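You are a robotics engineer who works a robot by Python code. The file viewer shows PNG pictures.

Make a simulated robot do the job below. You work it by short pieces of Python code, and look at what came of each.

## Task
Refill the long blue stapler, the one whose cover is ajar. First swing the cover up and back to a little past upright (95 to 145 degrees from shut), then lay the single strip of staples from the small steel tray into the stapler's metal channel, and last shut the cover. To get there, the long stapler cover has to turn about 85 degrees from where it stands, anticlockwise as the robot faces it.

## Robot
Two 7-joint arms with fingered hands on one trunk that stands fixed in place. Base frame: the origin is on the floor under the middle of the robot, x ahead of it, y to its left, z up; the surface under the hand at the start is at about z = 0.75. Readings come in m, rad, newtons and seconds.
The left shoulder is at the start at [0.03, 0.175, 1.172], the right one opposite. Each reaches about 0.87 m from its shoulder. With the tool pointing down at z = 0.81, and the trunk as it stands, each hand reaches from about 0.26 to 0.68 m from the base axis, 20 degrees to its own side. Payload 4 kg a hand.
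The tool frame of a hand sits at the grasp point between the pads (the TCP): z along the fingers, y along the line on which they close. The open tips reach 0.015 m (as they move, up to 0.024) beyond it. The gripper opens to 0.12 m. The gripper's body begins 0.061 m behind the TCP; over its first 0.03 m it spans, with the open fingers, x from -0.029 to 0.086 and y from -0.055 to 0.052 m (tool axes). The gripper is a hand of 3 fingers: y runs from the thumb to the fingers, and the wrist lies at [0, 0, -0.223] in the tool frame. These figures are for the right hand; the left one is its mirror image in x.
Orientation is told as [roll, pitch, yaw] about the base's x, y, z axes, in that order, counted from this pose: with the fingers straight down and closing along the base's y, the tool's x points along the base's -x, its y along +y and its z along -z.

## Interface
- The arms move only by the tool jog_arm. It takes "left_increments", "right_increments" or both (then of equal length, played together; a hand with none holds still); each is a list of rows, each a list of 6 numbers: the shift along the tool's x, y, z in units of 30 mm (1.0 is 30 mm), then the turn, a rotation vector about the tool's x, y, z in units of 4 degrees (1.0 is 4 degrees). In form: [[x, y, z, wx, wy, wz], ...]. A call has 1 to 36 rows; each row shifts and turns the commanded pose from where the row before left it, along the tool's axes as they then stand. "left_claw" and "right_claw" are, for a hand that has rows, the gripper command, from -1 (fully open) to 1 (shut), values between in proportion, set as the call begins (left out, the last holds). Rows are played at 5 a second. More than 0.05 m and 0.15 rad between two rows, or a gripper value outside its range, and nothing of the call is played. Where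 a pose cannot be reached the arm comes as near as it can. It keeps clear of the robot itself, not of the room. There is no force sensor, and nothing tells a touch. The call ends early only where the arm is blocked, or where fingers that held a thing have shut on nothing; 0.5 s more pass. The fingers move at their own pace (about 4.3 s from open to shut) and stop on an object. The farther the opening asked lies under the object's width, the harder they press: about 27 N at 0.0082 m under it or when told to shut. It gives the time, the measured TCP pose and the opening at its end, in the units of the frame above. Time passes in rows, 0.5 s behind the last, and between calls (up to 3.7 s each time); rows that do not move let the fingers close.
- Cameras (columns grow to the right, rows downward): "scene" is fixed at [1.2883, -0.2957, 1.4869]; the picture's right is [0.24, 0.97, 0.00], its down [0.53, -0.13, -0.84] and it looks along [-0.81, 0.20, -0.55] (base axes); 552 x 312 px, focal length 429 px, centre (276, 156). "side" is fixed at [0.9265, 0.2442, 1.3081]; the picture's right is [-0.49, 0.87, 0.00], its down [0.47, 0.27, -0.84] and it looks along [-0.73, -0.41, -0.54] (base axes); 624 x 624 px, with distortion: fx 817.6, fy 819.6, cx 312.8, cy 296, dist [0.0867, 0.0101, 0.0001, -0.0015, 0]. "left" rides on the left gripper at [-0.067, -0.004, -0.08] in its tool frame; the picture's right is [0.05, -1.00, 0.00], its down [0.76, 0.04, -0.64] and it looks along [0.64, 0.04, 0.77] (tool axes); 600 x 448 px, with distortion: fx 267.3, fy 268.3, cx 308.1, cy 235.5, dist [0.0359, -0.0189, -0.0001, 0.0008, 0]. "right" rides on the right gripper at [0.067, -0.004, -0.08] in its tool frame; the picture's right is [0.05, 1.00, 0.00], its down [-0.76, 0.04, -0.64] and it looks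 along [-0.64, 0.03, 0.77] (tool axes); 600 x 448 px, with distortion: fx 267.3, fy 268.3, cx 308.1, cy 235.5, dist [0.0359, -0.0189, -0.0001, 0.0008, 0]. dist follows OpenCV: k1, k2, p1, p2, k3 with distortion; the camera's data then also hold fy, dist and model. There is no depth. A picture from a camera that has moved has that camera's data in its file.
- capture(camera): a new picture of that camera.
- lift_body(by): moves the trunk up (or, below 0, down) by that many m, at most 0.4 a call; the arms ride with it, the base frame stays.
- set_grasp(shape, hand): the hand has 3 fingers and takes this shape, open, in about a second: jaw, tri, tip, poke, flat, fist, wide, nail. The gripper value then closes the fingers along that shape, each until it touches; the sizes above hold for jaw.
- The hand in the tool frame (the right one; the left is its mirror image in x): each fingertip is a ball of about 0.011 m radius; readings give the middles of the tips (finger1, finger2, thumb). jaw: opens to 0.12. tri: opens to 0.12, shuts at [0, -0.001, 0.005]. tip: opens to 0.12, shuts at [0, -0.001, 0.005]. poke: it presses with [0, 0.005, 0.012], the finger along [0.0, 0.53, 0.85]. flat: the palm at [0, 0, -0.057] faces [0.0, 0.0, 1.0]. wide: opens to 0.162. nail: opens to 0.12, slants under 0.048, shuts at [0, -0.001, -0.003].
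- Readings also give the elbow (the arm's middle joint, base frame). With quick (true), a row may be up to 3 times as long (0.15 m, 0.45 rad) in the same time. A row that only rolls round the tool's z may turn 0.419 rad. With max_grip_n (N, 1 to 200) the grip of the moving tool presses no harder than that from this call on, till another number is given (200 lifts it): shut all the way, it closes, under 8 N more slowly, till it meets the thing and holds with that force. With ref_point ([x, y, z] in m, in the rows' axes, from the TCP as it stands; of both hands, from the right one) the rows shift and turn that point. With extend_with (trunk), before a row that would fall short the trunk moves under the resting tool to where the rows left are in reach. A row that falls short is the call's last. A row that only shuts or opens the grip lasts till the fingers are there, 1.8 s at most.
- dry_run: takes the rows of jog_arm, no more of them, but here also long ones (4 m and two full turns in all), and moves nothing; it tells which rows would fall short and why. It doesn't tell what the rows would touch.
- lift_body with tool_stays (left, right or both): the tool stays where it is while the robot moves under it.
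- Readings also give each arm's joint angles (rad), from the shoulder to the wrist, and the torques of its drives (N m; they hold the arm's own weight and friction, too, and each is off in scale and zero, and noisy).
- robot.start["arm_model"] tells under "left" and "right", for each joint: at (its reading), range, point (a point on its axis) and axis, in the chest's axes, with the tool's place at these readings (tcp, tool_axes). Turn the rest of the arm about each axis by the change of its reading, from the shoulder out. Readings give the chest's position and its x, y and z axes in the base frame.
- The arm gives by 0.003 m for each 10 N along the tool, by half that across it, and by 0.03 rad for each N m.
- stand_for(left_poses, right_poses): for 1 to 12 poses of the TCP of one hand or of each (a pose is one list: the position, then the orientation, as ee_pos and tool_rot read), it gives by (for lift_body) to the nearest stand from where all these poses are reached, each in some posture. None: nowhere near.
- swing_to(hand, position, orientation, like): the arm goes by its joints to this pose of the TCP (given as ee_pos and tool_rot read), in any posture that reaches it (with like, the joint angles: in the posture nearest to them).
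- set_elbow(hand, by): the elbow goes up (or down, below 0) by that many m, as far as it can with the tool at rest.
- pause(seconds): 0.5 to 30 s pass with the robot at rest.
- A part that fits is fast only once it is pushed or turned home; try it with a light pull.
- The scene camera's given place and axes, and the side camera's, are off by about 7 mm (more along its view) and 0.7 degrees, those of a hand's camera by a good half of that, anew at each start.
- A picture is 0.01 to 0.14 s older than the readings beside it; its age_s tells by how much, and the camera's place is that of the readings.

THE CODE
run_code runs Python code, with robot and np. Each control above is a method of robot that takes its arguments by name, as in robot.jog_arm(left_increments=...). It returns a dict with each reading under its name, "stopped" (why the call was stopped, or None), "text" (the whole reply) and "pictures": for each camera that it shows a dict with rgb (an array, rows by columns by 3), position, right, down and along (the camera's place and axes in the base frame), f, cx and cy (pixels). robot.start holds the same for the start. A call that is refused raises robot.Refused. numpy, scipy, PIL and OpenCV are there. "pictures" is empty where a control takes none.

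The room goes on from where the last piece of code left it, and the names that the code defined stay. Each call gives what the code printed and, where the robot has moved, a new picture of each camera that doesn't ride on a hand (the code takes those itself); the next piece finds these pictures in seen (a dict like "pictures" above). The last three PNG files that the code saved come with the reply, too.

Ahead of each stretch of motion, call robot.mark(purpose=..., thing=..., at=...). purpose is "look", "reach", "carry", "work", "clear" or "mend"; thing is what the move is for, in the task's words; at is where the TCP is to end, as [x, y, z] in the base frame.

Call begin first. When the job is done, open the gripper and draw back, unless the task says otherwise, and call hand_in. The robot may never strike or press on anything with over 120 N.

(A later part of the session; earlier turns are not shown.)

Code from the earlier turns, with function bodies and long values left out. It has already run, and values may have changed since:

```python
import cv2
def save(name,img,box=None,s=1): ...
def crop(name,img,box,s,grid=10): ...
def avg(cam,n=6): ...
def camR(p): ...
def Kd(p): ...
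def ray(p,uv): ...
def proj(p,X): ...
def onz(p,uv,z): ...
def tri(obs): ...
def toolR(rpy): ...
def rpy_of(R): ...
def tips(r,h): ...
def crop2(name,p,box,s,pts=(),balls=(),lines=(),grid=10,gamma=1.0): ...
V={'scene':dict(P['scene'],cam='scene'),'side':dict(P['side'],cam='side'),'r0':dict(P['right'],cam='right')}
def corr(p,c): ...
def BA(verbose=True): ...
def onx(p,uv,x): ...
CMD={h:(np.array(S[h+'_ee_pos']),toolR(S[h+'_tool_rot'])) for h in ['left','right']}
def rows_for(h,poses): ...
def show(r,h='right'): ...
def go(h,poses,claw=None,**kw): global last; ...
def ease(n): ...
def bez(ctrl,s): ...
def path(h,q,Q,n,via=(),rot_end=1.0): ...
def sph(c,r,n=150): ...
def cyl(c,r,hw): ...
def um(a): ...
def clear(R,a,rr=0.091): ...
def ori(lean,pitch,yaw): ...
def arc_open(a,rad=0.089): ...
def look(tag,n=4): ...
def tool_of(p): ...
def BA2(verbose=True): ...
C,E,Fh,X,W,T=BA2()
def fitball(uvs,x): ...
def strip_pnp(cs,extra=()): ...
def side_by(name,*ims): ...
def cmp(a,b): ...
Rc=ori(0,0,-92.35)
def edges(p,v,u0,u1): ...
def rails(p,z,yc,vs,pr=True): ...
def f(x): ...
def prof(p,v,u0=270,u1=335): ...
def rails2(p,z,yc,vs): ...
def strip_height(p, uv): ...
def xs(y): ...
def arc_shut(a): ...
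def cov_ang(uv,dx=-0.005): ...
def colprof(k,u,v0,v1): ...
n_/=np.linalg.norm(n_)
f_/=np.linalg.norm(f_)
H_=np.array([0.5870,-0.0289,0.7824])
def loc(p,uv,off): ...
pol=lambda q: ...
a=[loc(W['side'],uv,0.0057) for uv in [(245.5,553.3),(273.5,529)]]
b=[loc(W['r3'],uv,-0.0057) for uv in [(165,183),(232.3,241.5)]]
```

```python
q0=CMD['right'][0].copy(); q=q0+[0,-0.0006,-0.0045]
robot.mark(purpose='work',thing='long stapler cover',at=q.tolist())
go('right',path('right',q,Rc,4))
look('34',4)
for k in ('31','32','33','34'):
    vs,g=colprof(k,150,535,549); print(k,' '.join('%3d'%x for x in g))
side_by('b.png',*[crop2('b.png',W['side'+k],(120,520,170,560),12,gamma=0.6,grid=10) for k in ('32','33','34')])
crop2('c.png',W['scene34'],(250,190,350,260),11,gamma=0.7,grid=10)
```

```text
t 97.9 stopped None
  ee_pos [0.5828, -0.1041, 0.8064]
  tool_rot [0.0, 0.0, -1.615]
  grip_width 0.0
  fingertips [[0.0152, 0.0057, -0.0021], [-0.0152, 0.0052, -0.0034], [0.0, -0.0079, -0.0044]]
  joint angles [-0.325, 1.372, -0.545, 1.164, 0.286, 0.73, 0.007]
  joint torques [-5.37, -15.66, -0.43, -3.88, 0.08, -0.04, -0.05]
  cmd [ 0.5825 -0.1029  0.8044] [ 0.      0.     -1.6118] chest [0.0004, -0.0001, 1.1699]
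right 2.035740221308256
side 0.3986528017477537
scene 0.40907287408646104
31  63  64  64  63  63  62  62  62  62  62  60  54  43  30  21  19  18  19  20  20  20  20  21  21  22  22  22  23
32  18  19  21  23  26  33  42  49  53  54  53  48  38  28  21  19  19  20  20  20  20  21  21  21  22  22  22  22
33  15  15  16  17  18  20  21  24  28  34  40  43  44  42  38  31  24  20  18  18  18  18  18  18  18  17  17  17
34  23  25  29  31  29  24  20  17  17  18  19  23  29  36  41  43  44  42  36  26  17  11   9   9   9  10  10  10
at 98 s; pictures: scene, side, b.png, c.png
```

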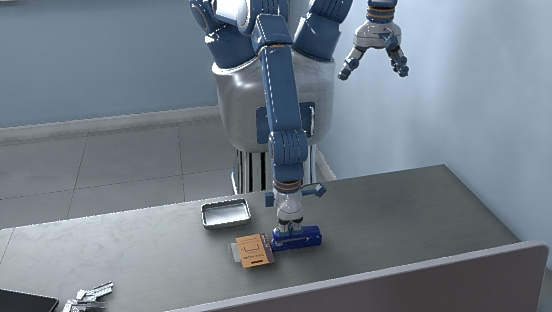

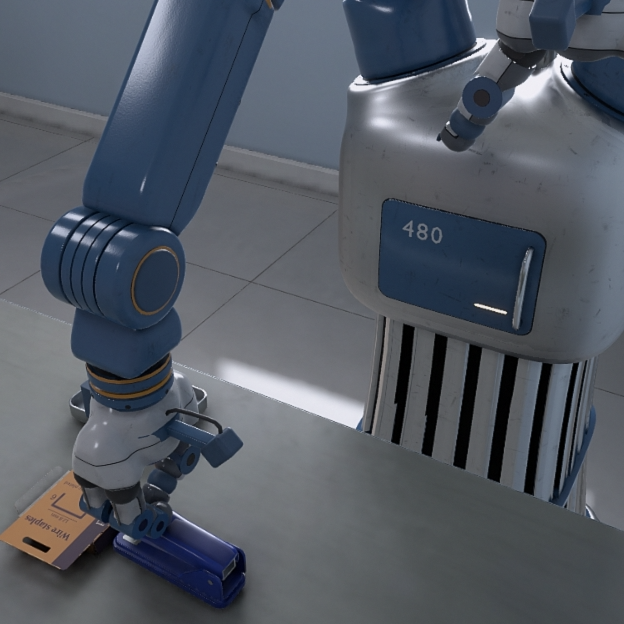

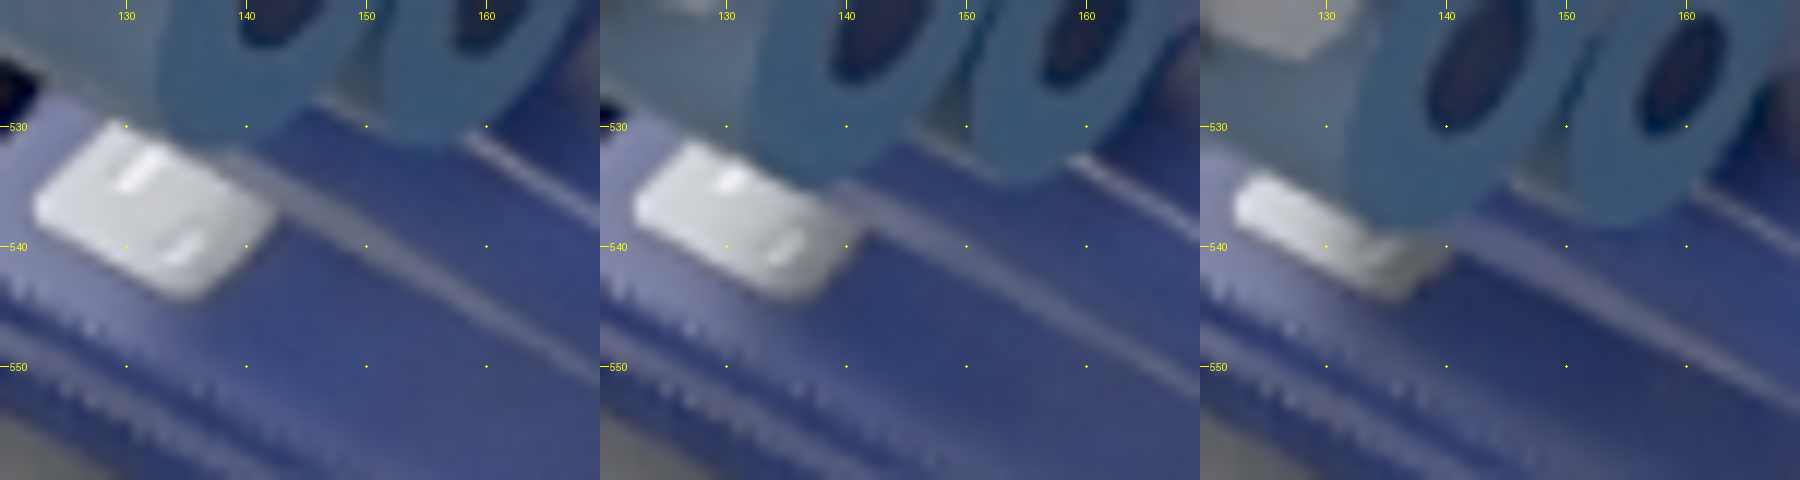

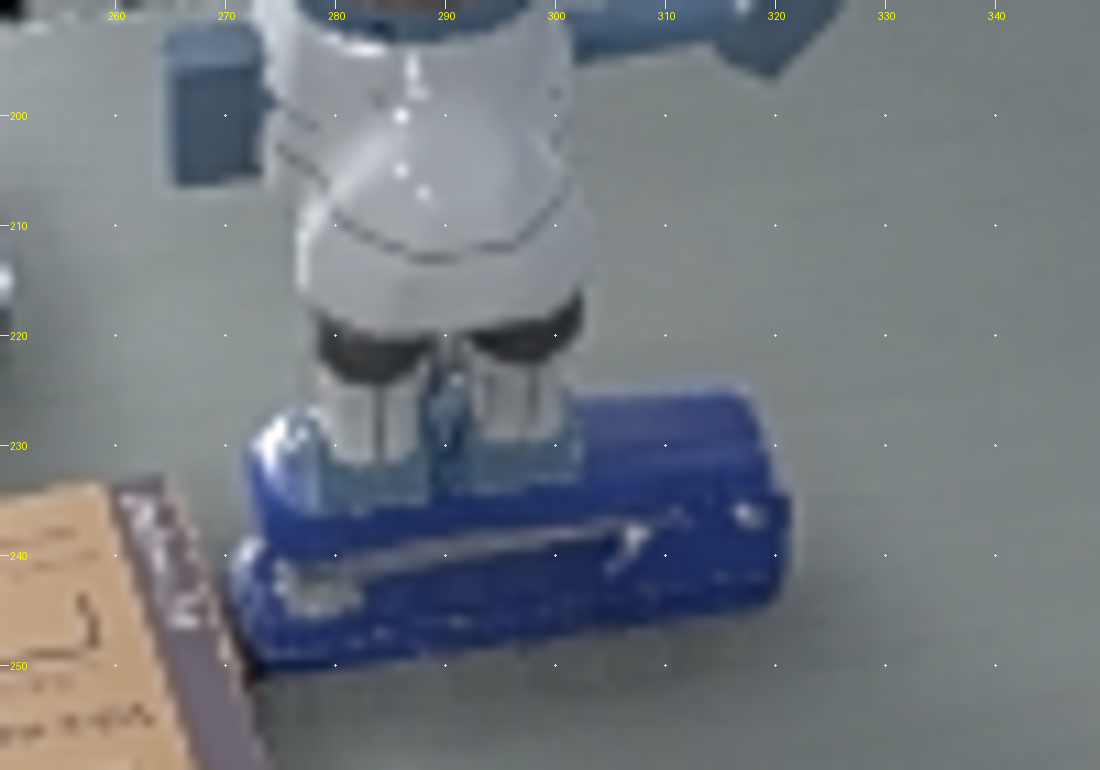

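```python
def enh(k,box,s):
    im=np.asarray(W[k]['rgb'])[:,:,2]; sub=im[box[1]:box[3],box[0]:box[2]]; m=np.median(sub)
    g=np.clip((im-m)*5+128,0,255); return crop('t.png',np.dstack([g]*3),box,s,5)
side_by('a.png',enh('side',(175,495,205,530),14),enh('side2',(200,500,230,535),14),enh('side31',(162,498,192,533),14),crop2('t.png',W['side32'],(158,502,188,537),14,grid=5))
crop2('b.png',W['r2'],(205,225,255,290),14,gamma=0.7,grid=5)
```

```text
at 98 s; pictures: t.png, a.png, b.png
```

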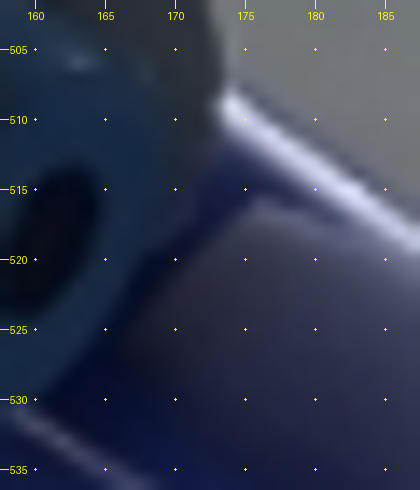

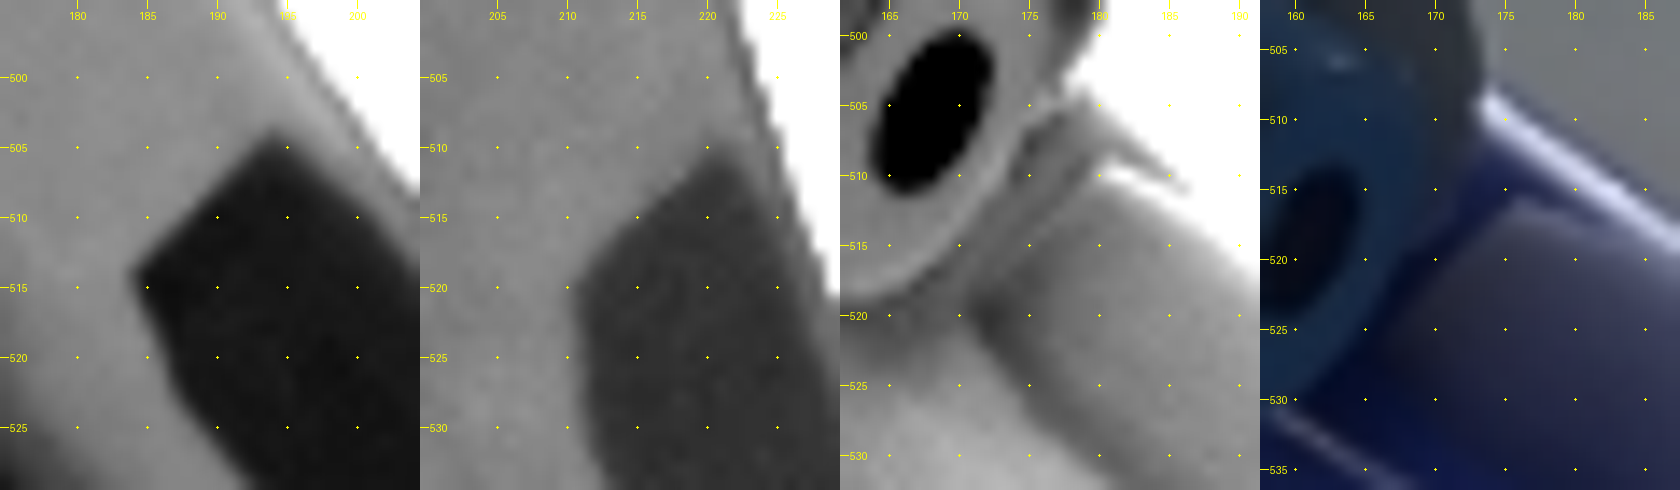

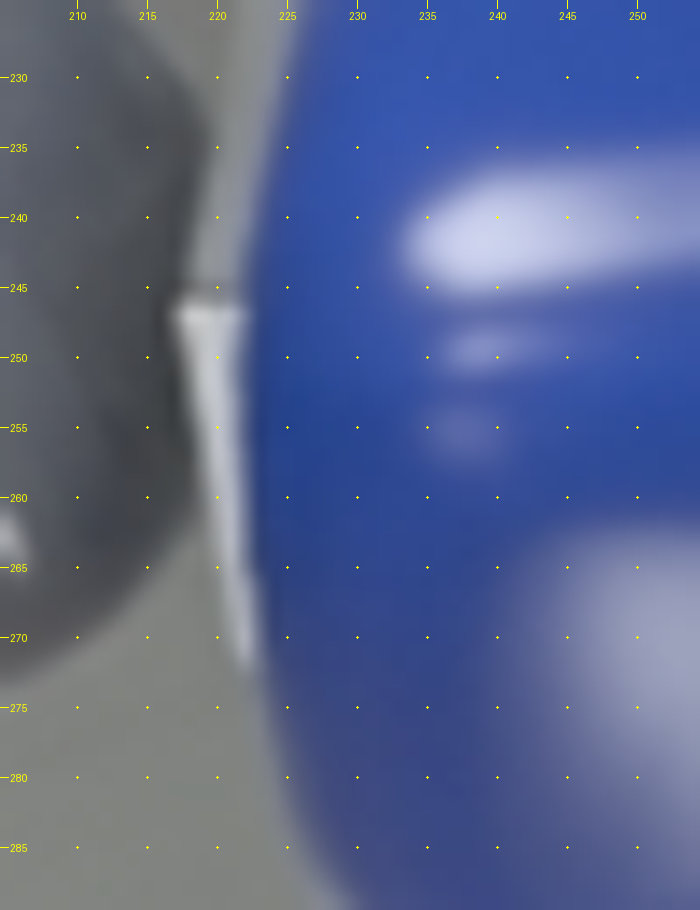

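```python
pts={'start':[(194.2,503.6),(183.5,514)],'s2':[(220.8,509.4),(210,519.5)],'s31':[(180.3,508.6),(170,518.7)],'s32':[(176,515.2),(165.5,525.3)]}
for c0 in (0,-0.001,0.001):
  print(c0)
  for k,(a,b) in pts.items(): print(' ',k,pol(loc(W['side'],a,c0-0.0063)),pol(loc(W['side'],b,c0+0.0063)))
print('arm corner s2',pol(loc(W['r2'],(216.7,246),-0.0057)),pol(loc(W['r2'],(221,272.5),0.0057)))
print('pin r2',loc(W['r2'],(229.5,125.5),-0.0167),'pin side',loc(W['side'],(209.7,581.7),0.0167))
```

```text
0
  start (54.9, 57.1) (55.2, 57.1)
  s2 (54.6, 86.4) (55.5, 86.0)
  s31 (55.4, 35.4) (55.6, 36.2)
  s32 (55.1, 23.1) (55.3, 23.6)
-0.001
  start (54.2, 55.4) (54.5, 55.4)
  s2 (53.3, 85.3) (54.1, 85.0)
  s31 (55.4, 33.6) (55.5, 34.3)
  s32 (55.4, 21.3) (55.6, 21.7)
0.001
  start (55.6, 58.7) (56.0, 58.7)
  s2 (56.0, 87.3) (56.9, 87.0)
  s31 (55.5, 37.3) (55.7, 38.1)
  s32 (54.8, 25.0) (55.0, 25.5)
arm corner s2 (95.1, 65.8) (96.8, 66.0)
pin r2 [-0.0661 -0.5129] pin side [ 0.2764 -0.2225]
at 98 s; pictures: none, as the robot has not moved
```

```python
q0=CMD['right'][0].copy(); q=np.array([0.50,-0.17,0.95])
robot.mark(purpose='clear',thing='long stapler cover',at=q.tolist())
go('right',path('right',q0+[0,0.002,0.018],Rc,4))
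go('right',path('right',q,Rc,14,via=[q0+[-0.005,0,0.10]]),claw=-1.0,max_grip_n=200)
look('35',4)
mk=[X[k] for k in ('pin_far','anv','B1','B3')]
crop2('b.png',W['side35'],(0,340,280,624),4.2,pts=mk,gamma=0.7,grid=20)
crop2('c.png',W['scene35'],(190,185,340,280),8,gamma=0.7,grid=10)
```

```text
t 98.9 stopped None
  ee_pos [0.582, -0.1007, 0.8235]
  tool_rot [0.0, 0.002, -1.613]
  grip_width 0.0
  fingertips [[0.0157, 0.0063, -0.0022], [-0.0165, 0.0049, -0.0025], [-0.0006, -0.0067, -0.0049]]
  joint angles [-0.344, 1.332, -0.548, 1.197, 0.281, 0.74, 0.009]
  joint torques [-5.65, -16.7, -1.16, -4.39, -0.1, 0.13, -0.01]
  cmd [ 0.5825 -0.1009  0.8224] [ 0.      0.     -1.6118] chest [0.0006, -0.0001, 1.1699]
t 102.3 stopped None
  ee_pos [0.4993, -0.1704, 0.9512]
  tool_rot [0.0, 0.002, -1.613]
  grip_width 0.1196
  fingertips [[0.0142, 0.0699, 0.005], [-0.0156, 0.0701, 0.005], [-0.0001, -0.0712, 0.0027]]
  joint angles [-0.478, 0.859, -0.66, 1.738, 0.216, 0.675, -0.119]
  joint torques [-4.43, -12.87, -1.0, -3.84, -0.07, -0.01, -0.04]
  cmd [ 0.5  -0.17  0.95] [ 0.      0.     -1.6118] chest [0.0005, -0.0001, 1.1702]
right 5.304757511593389
side 0.39872599578128426
scene 0.40861126594822245
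at 102 s; pictures: scene, side, b.png, c.png
```

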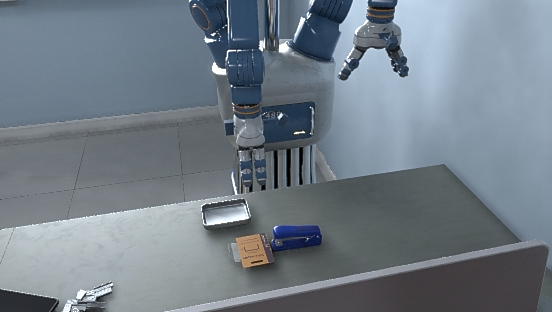

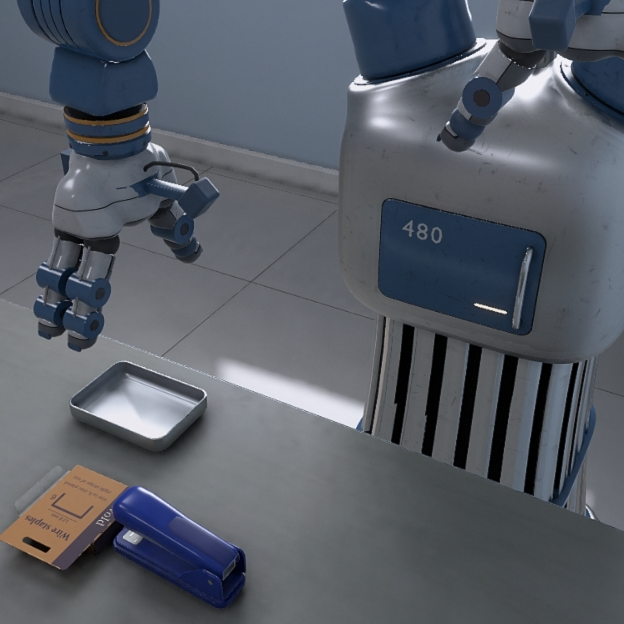

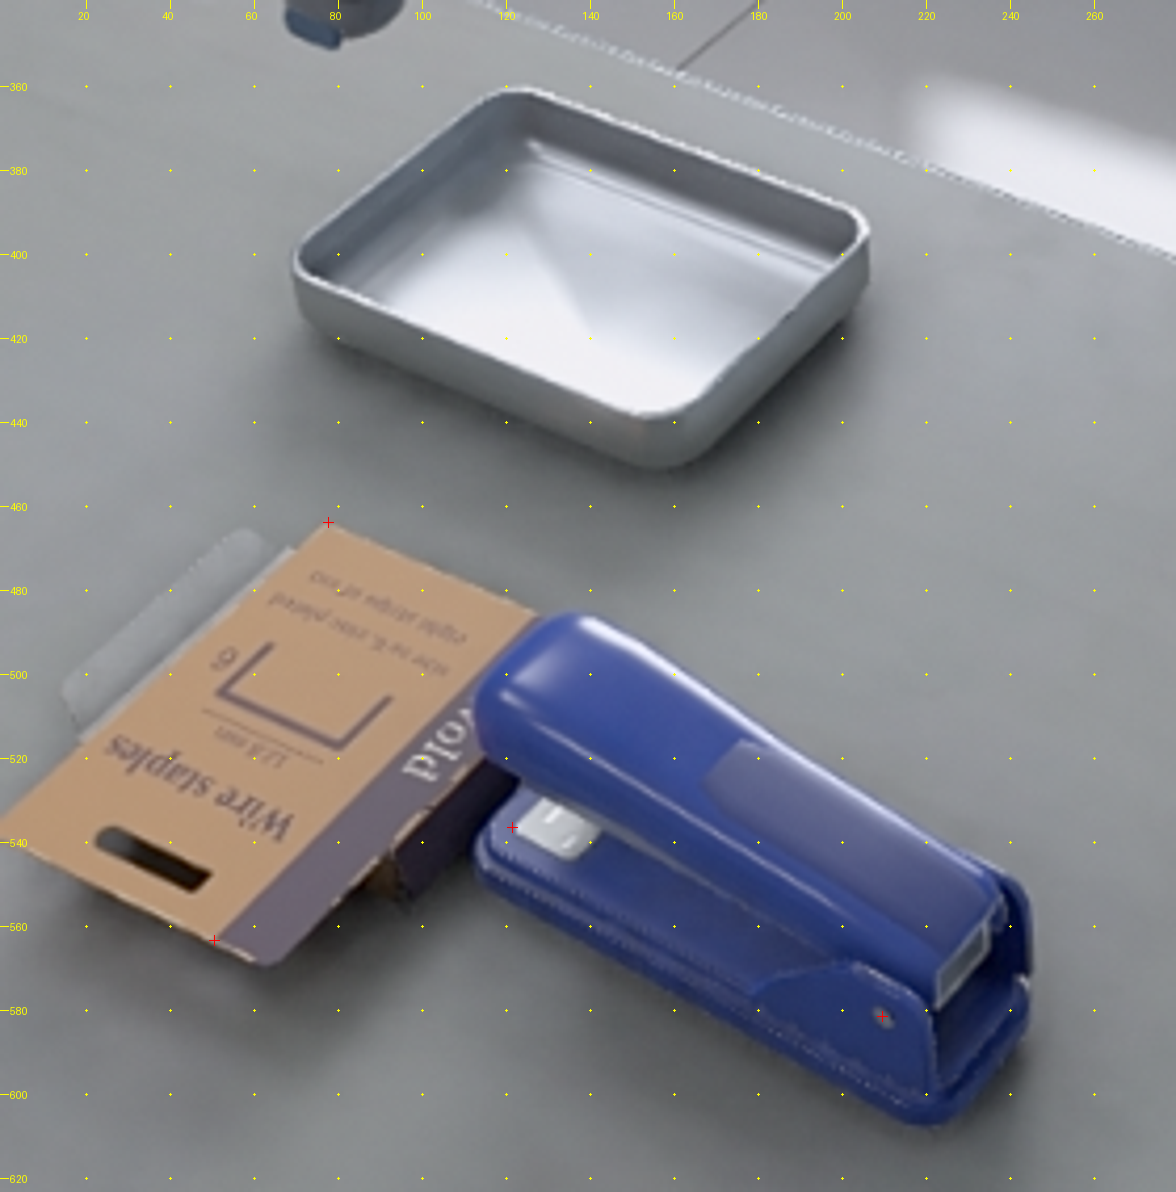

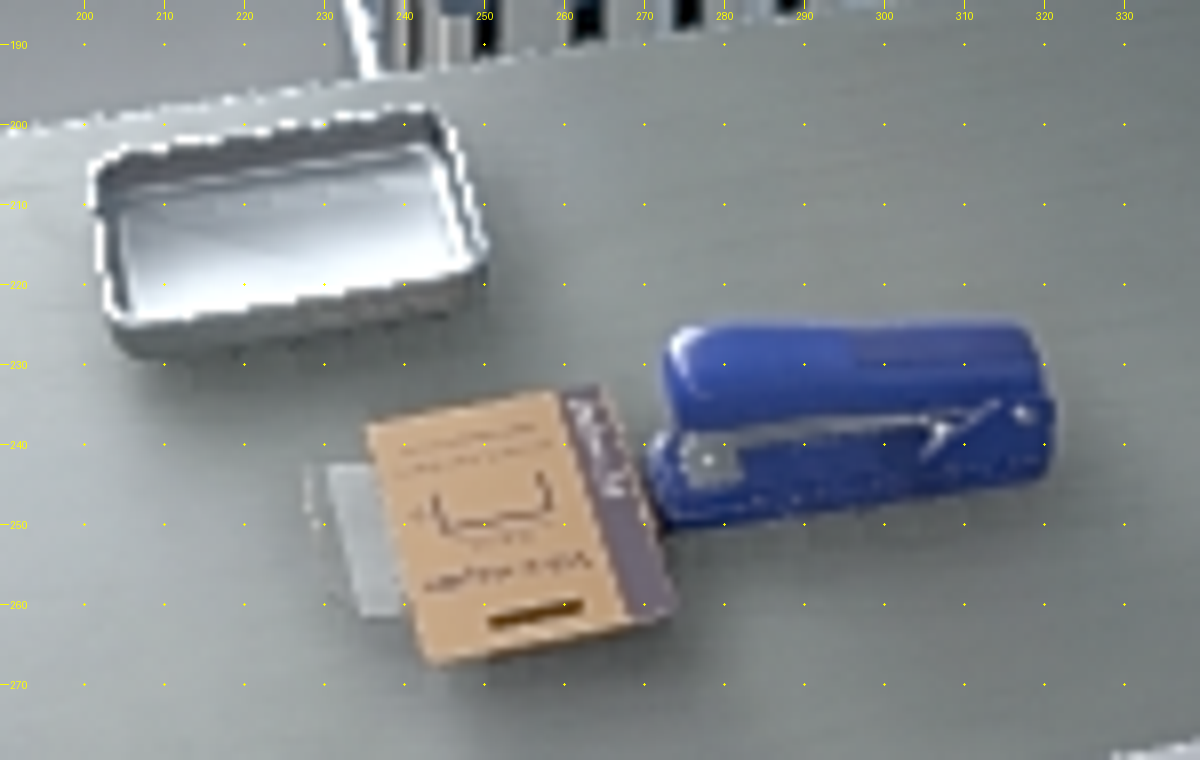

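Request:
hand_in()

```text
Handed in.
```

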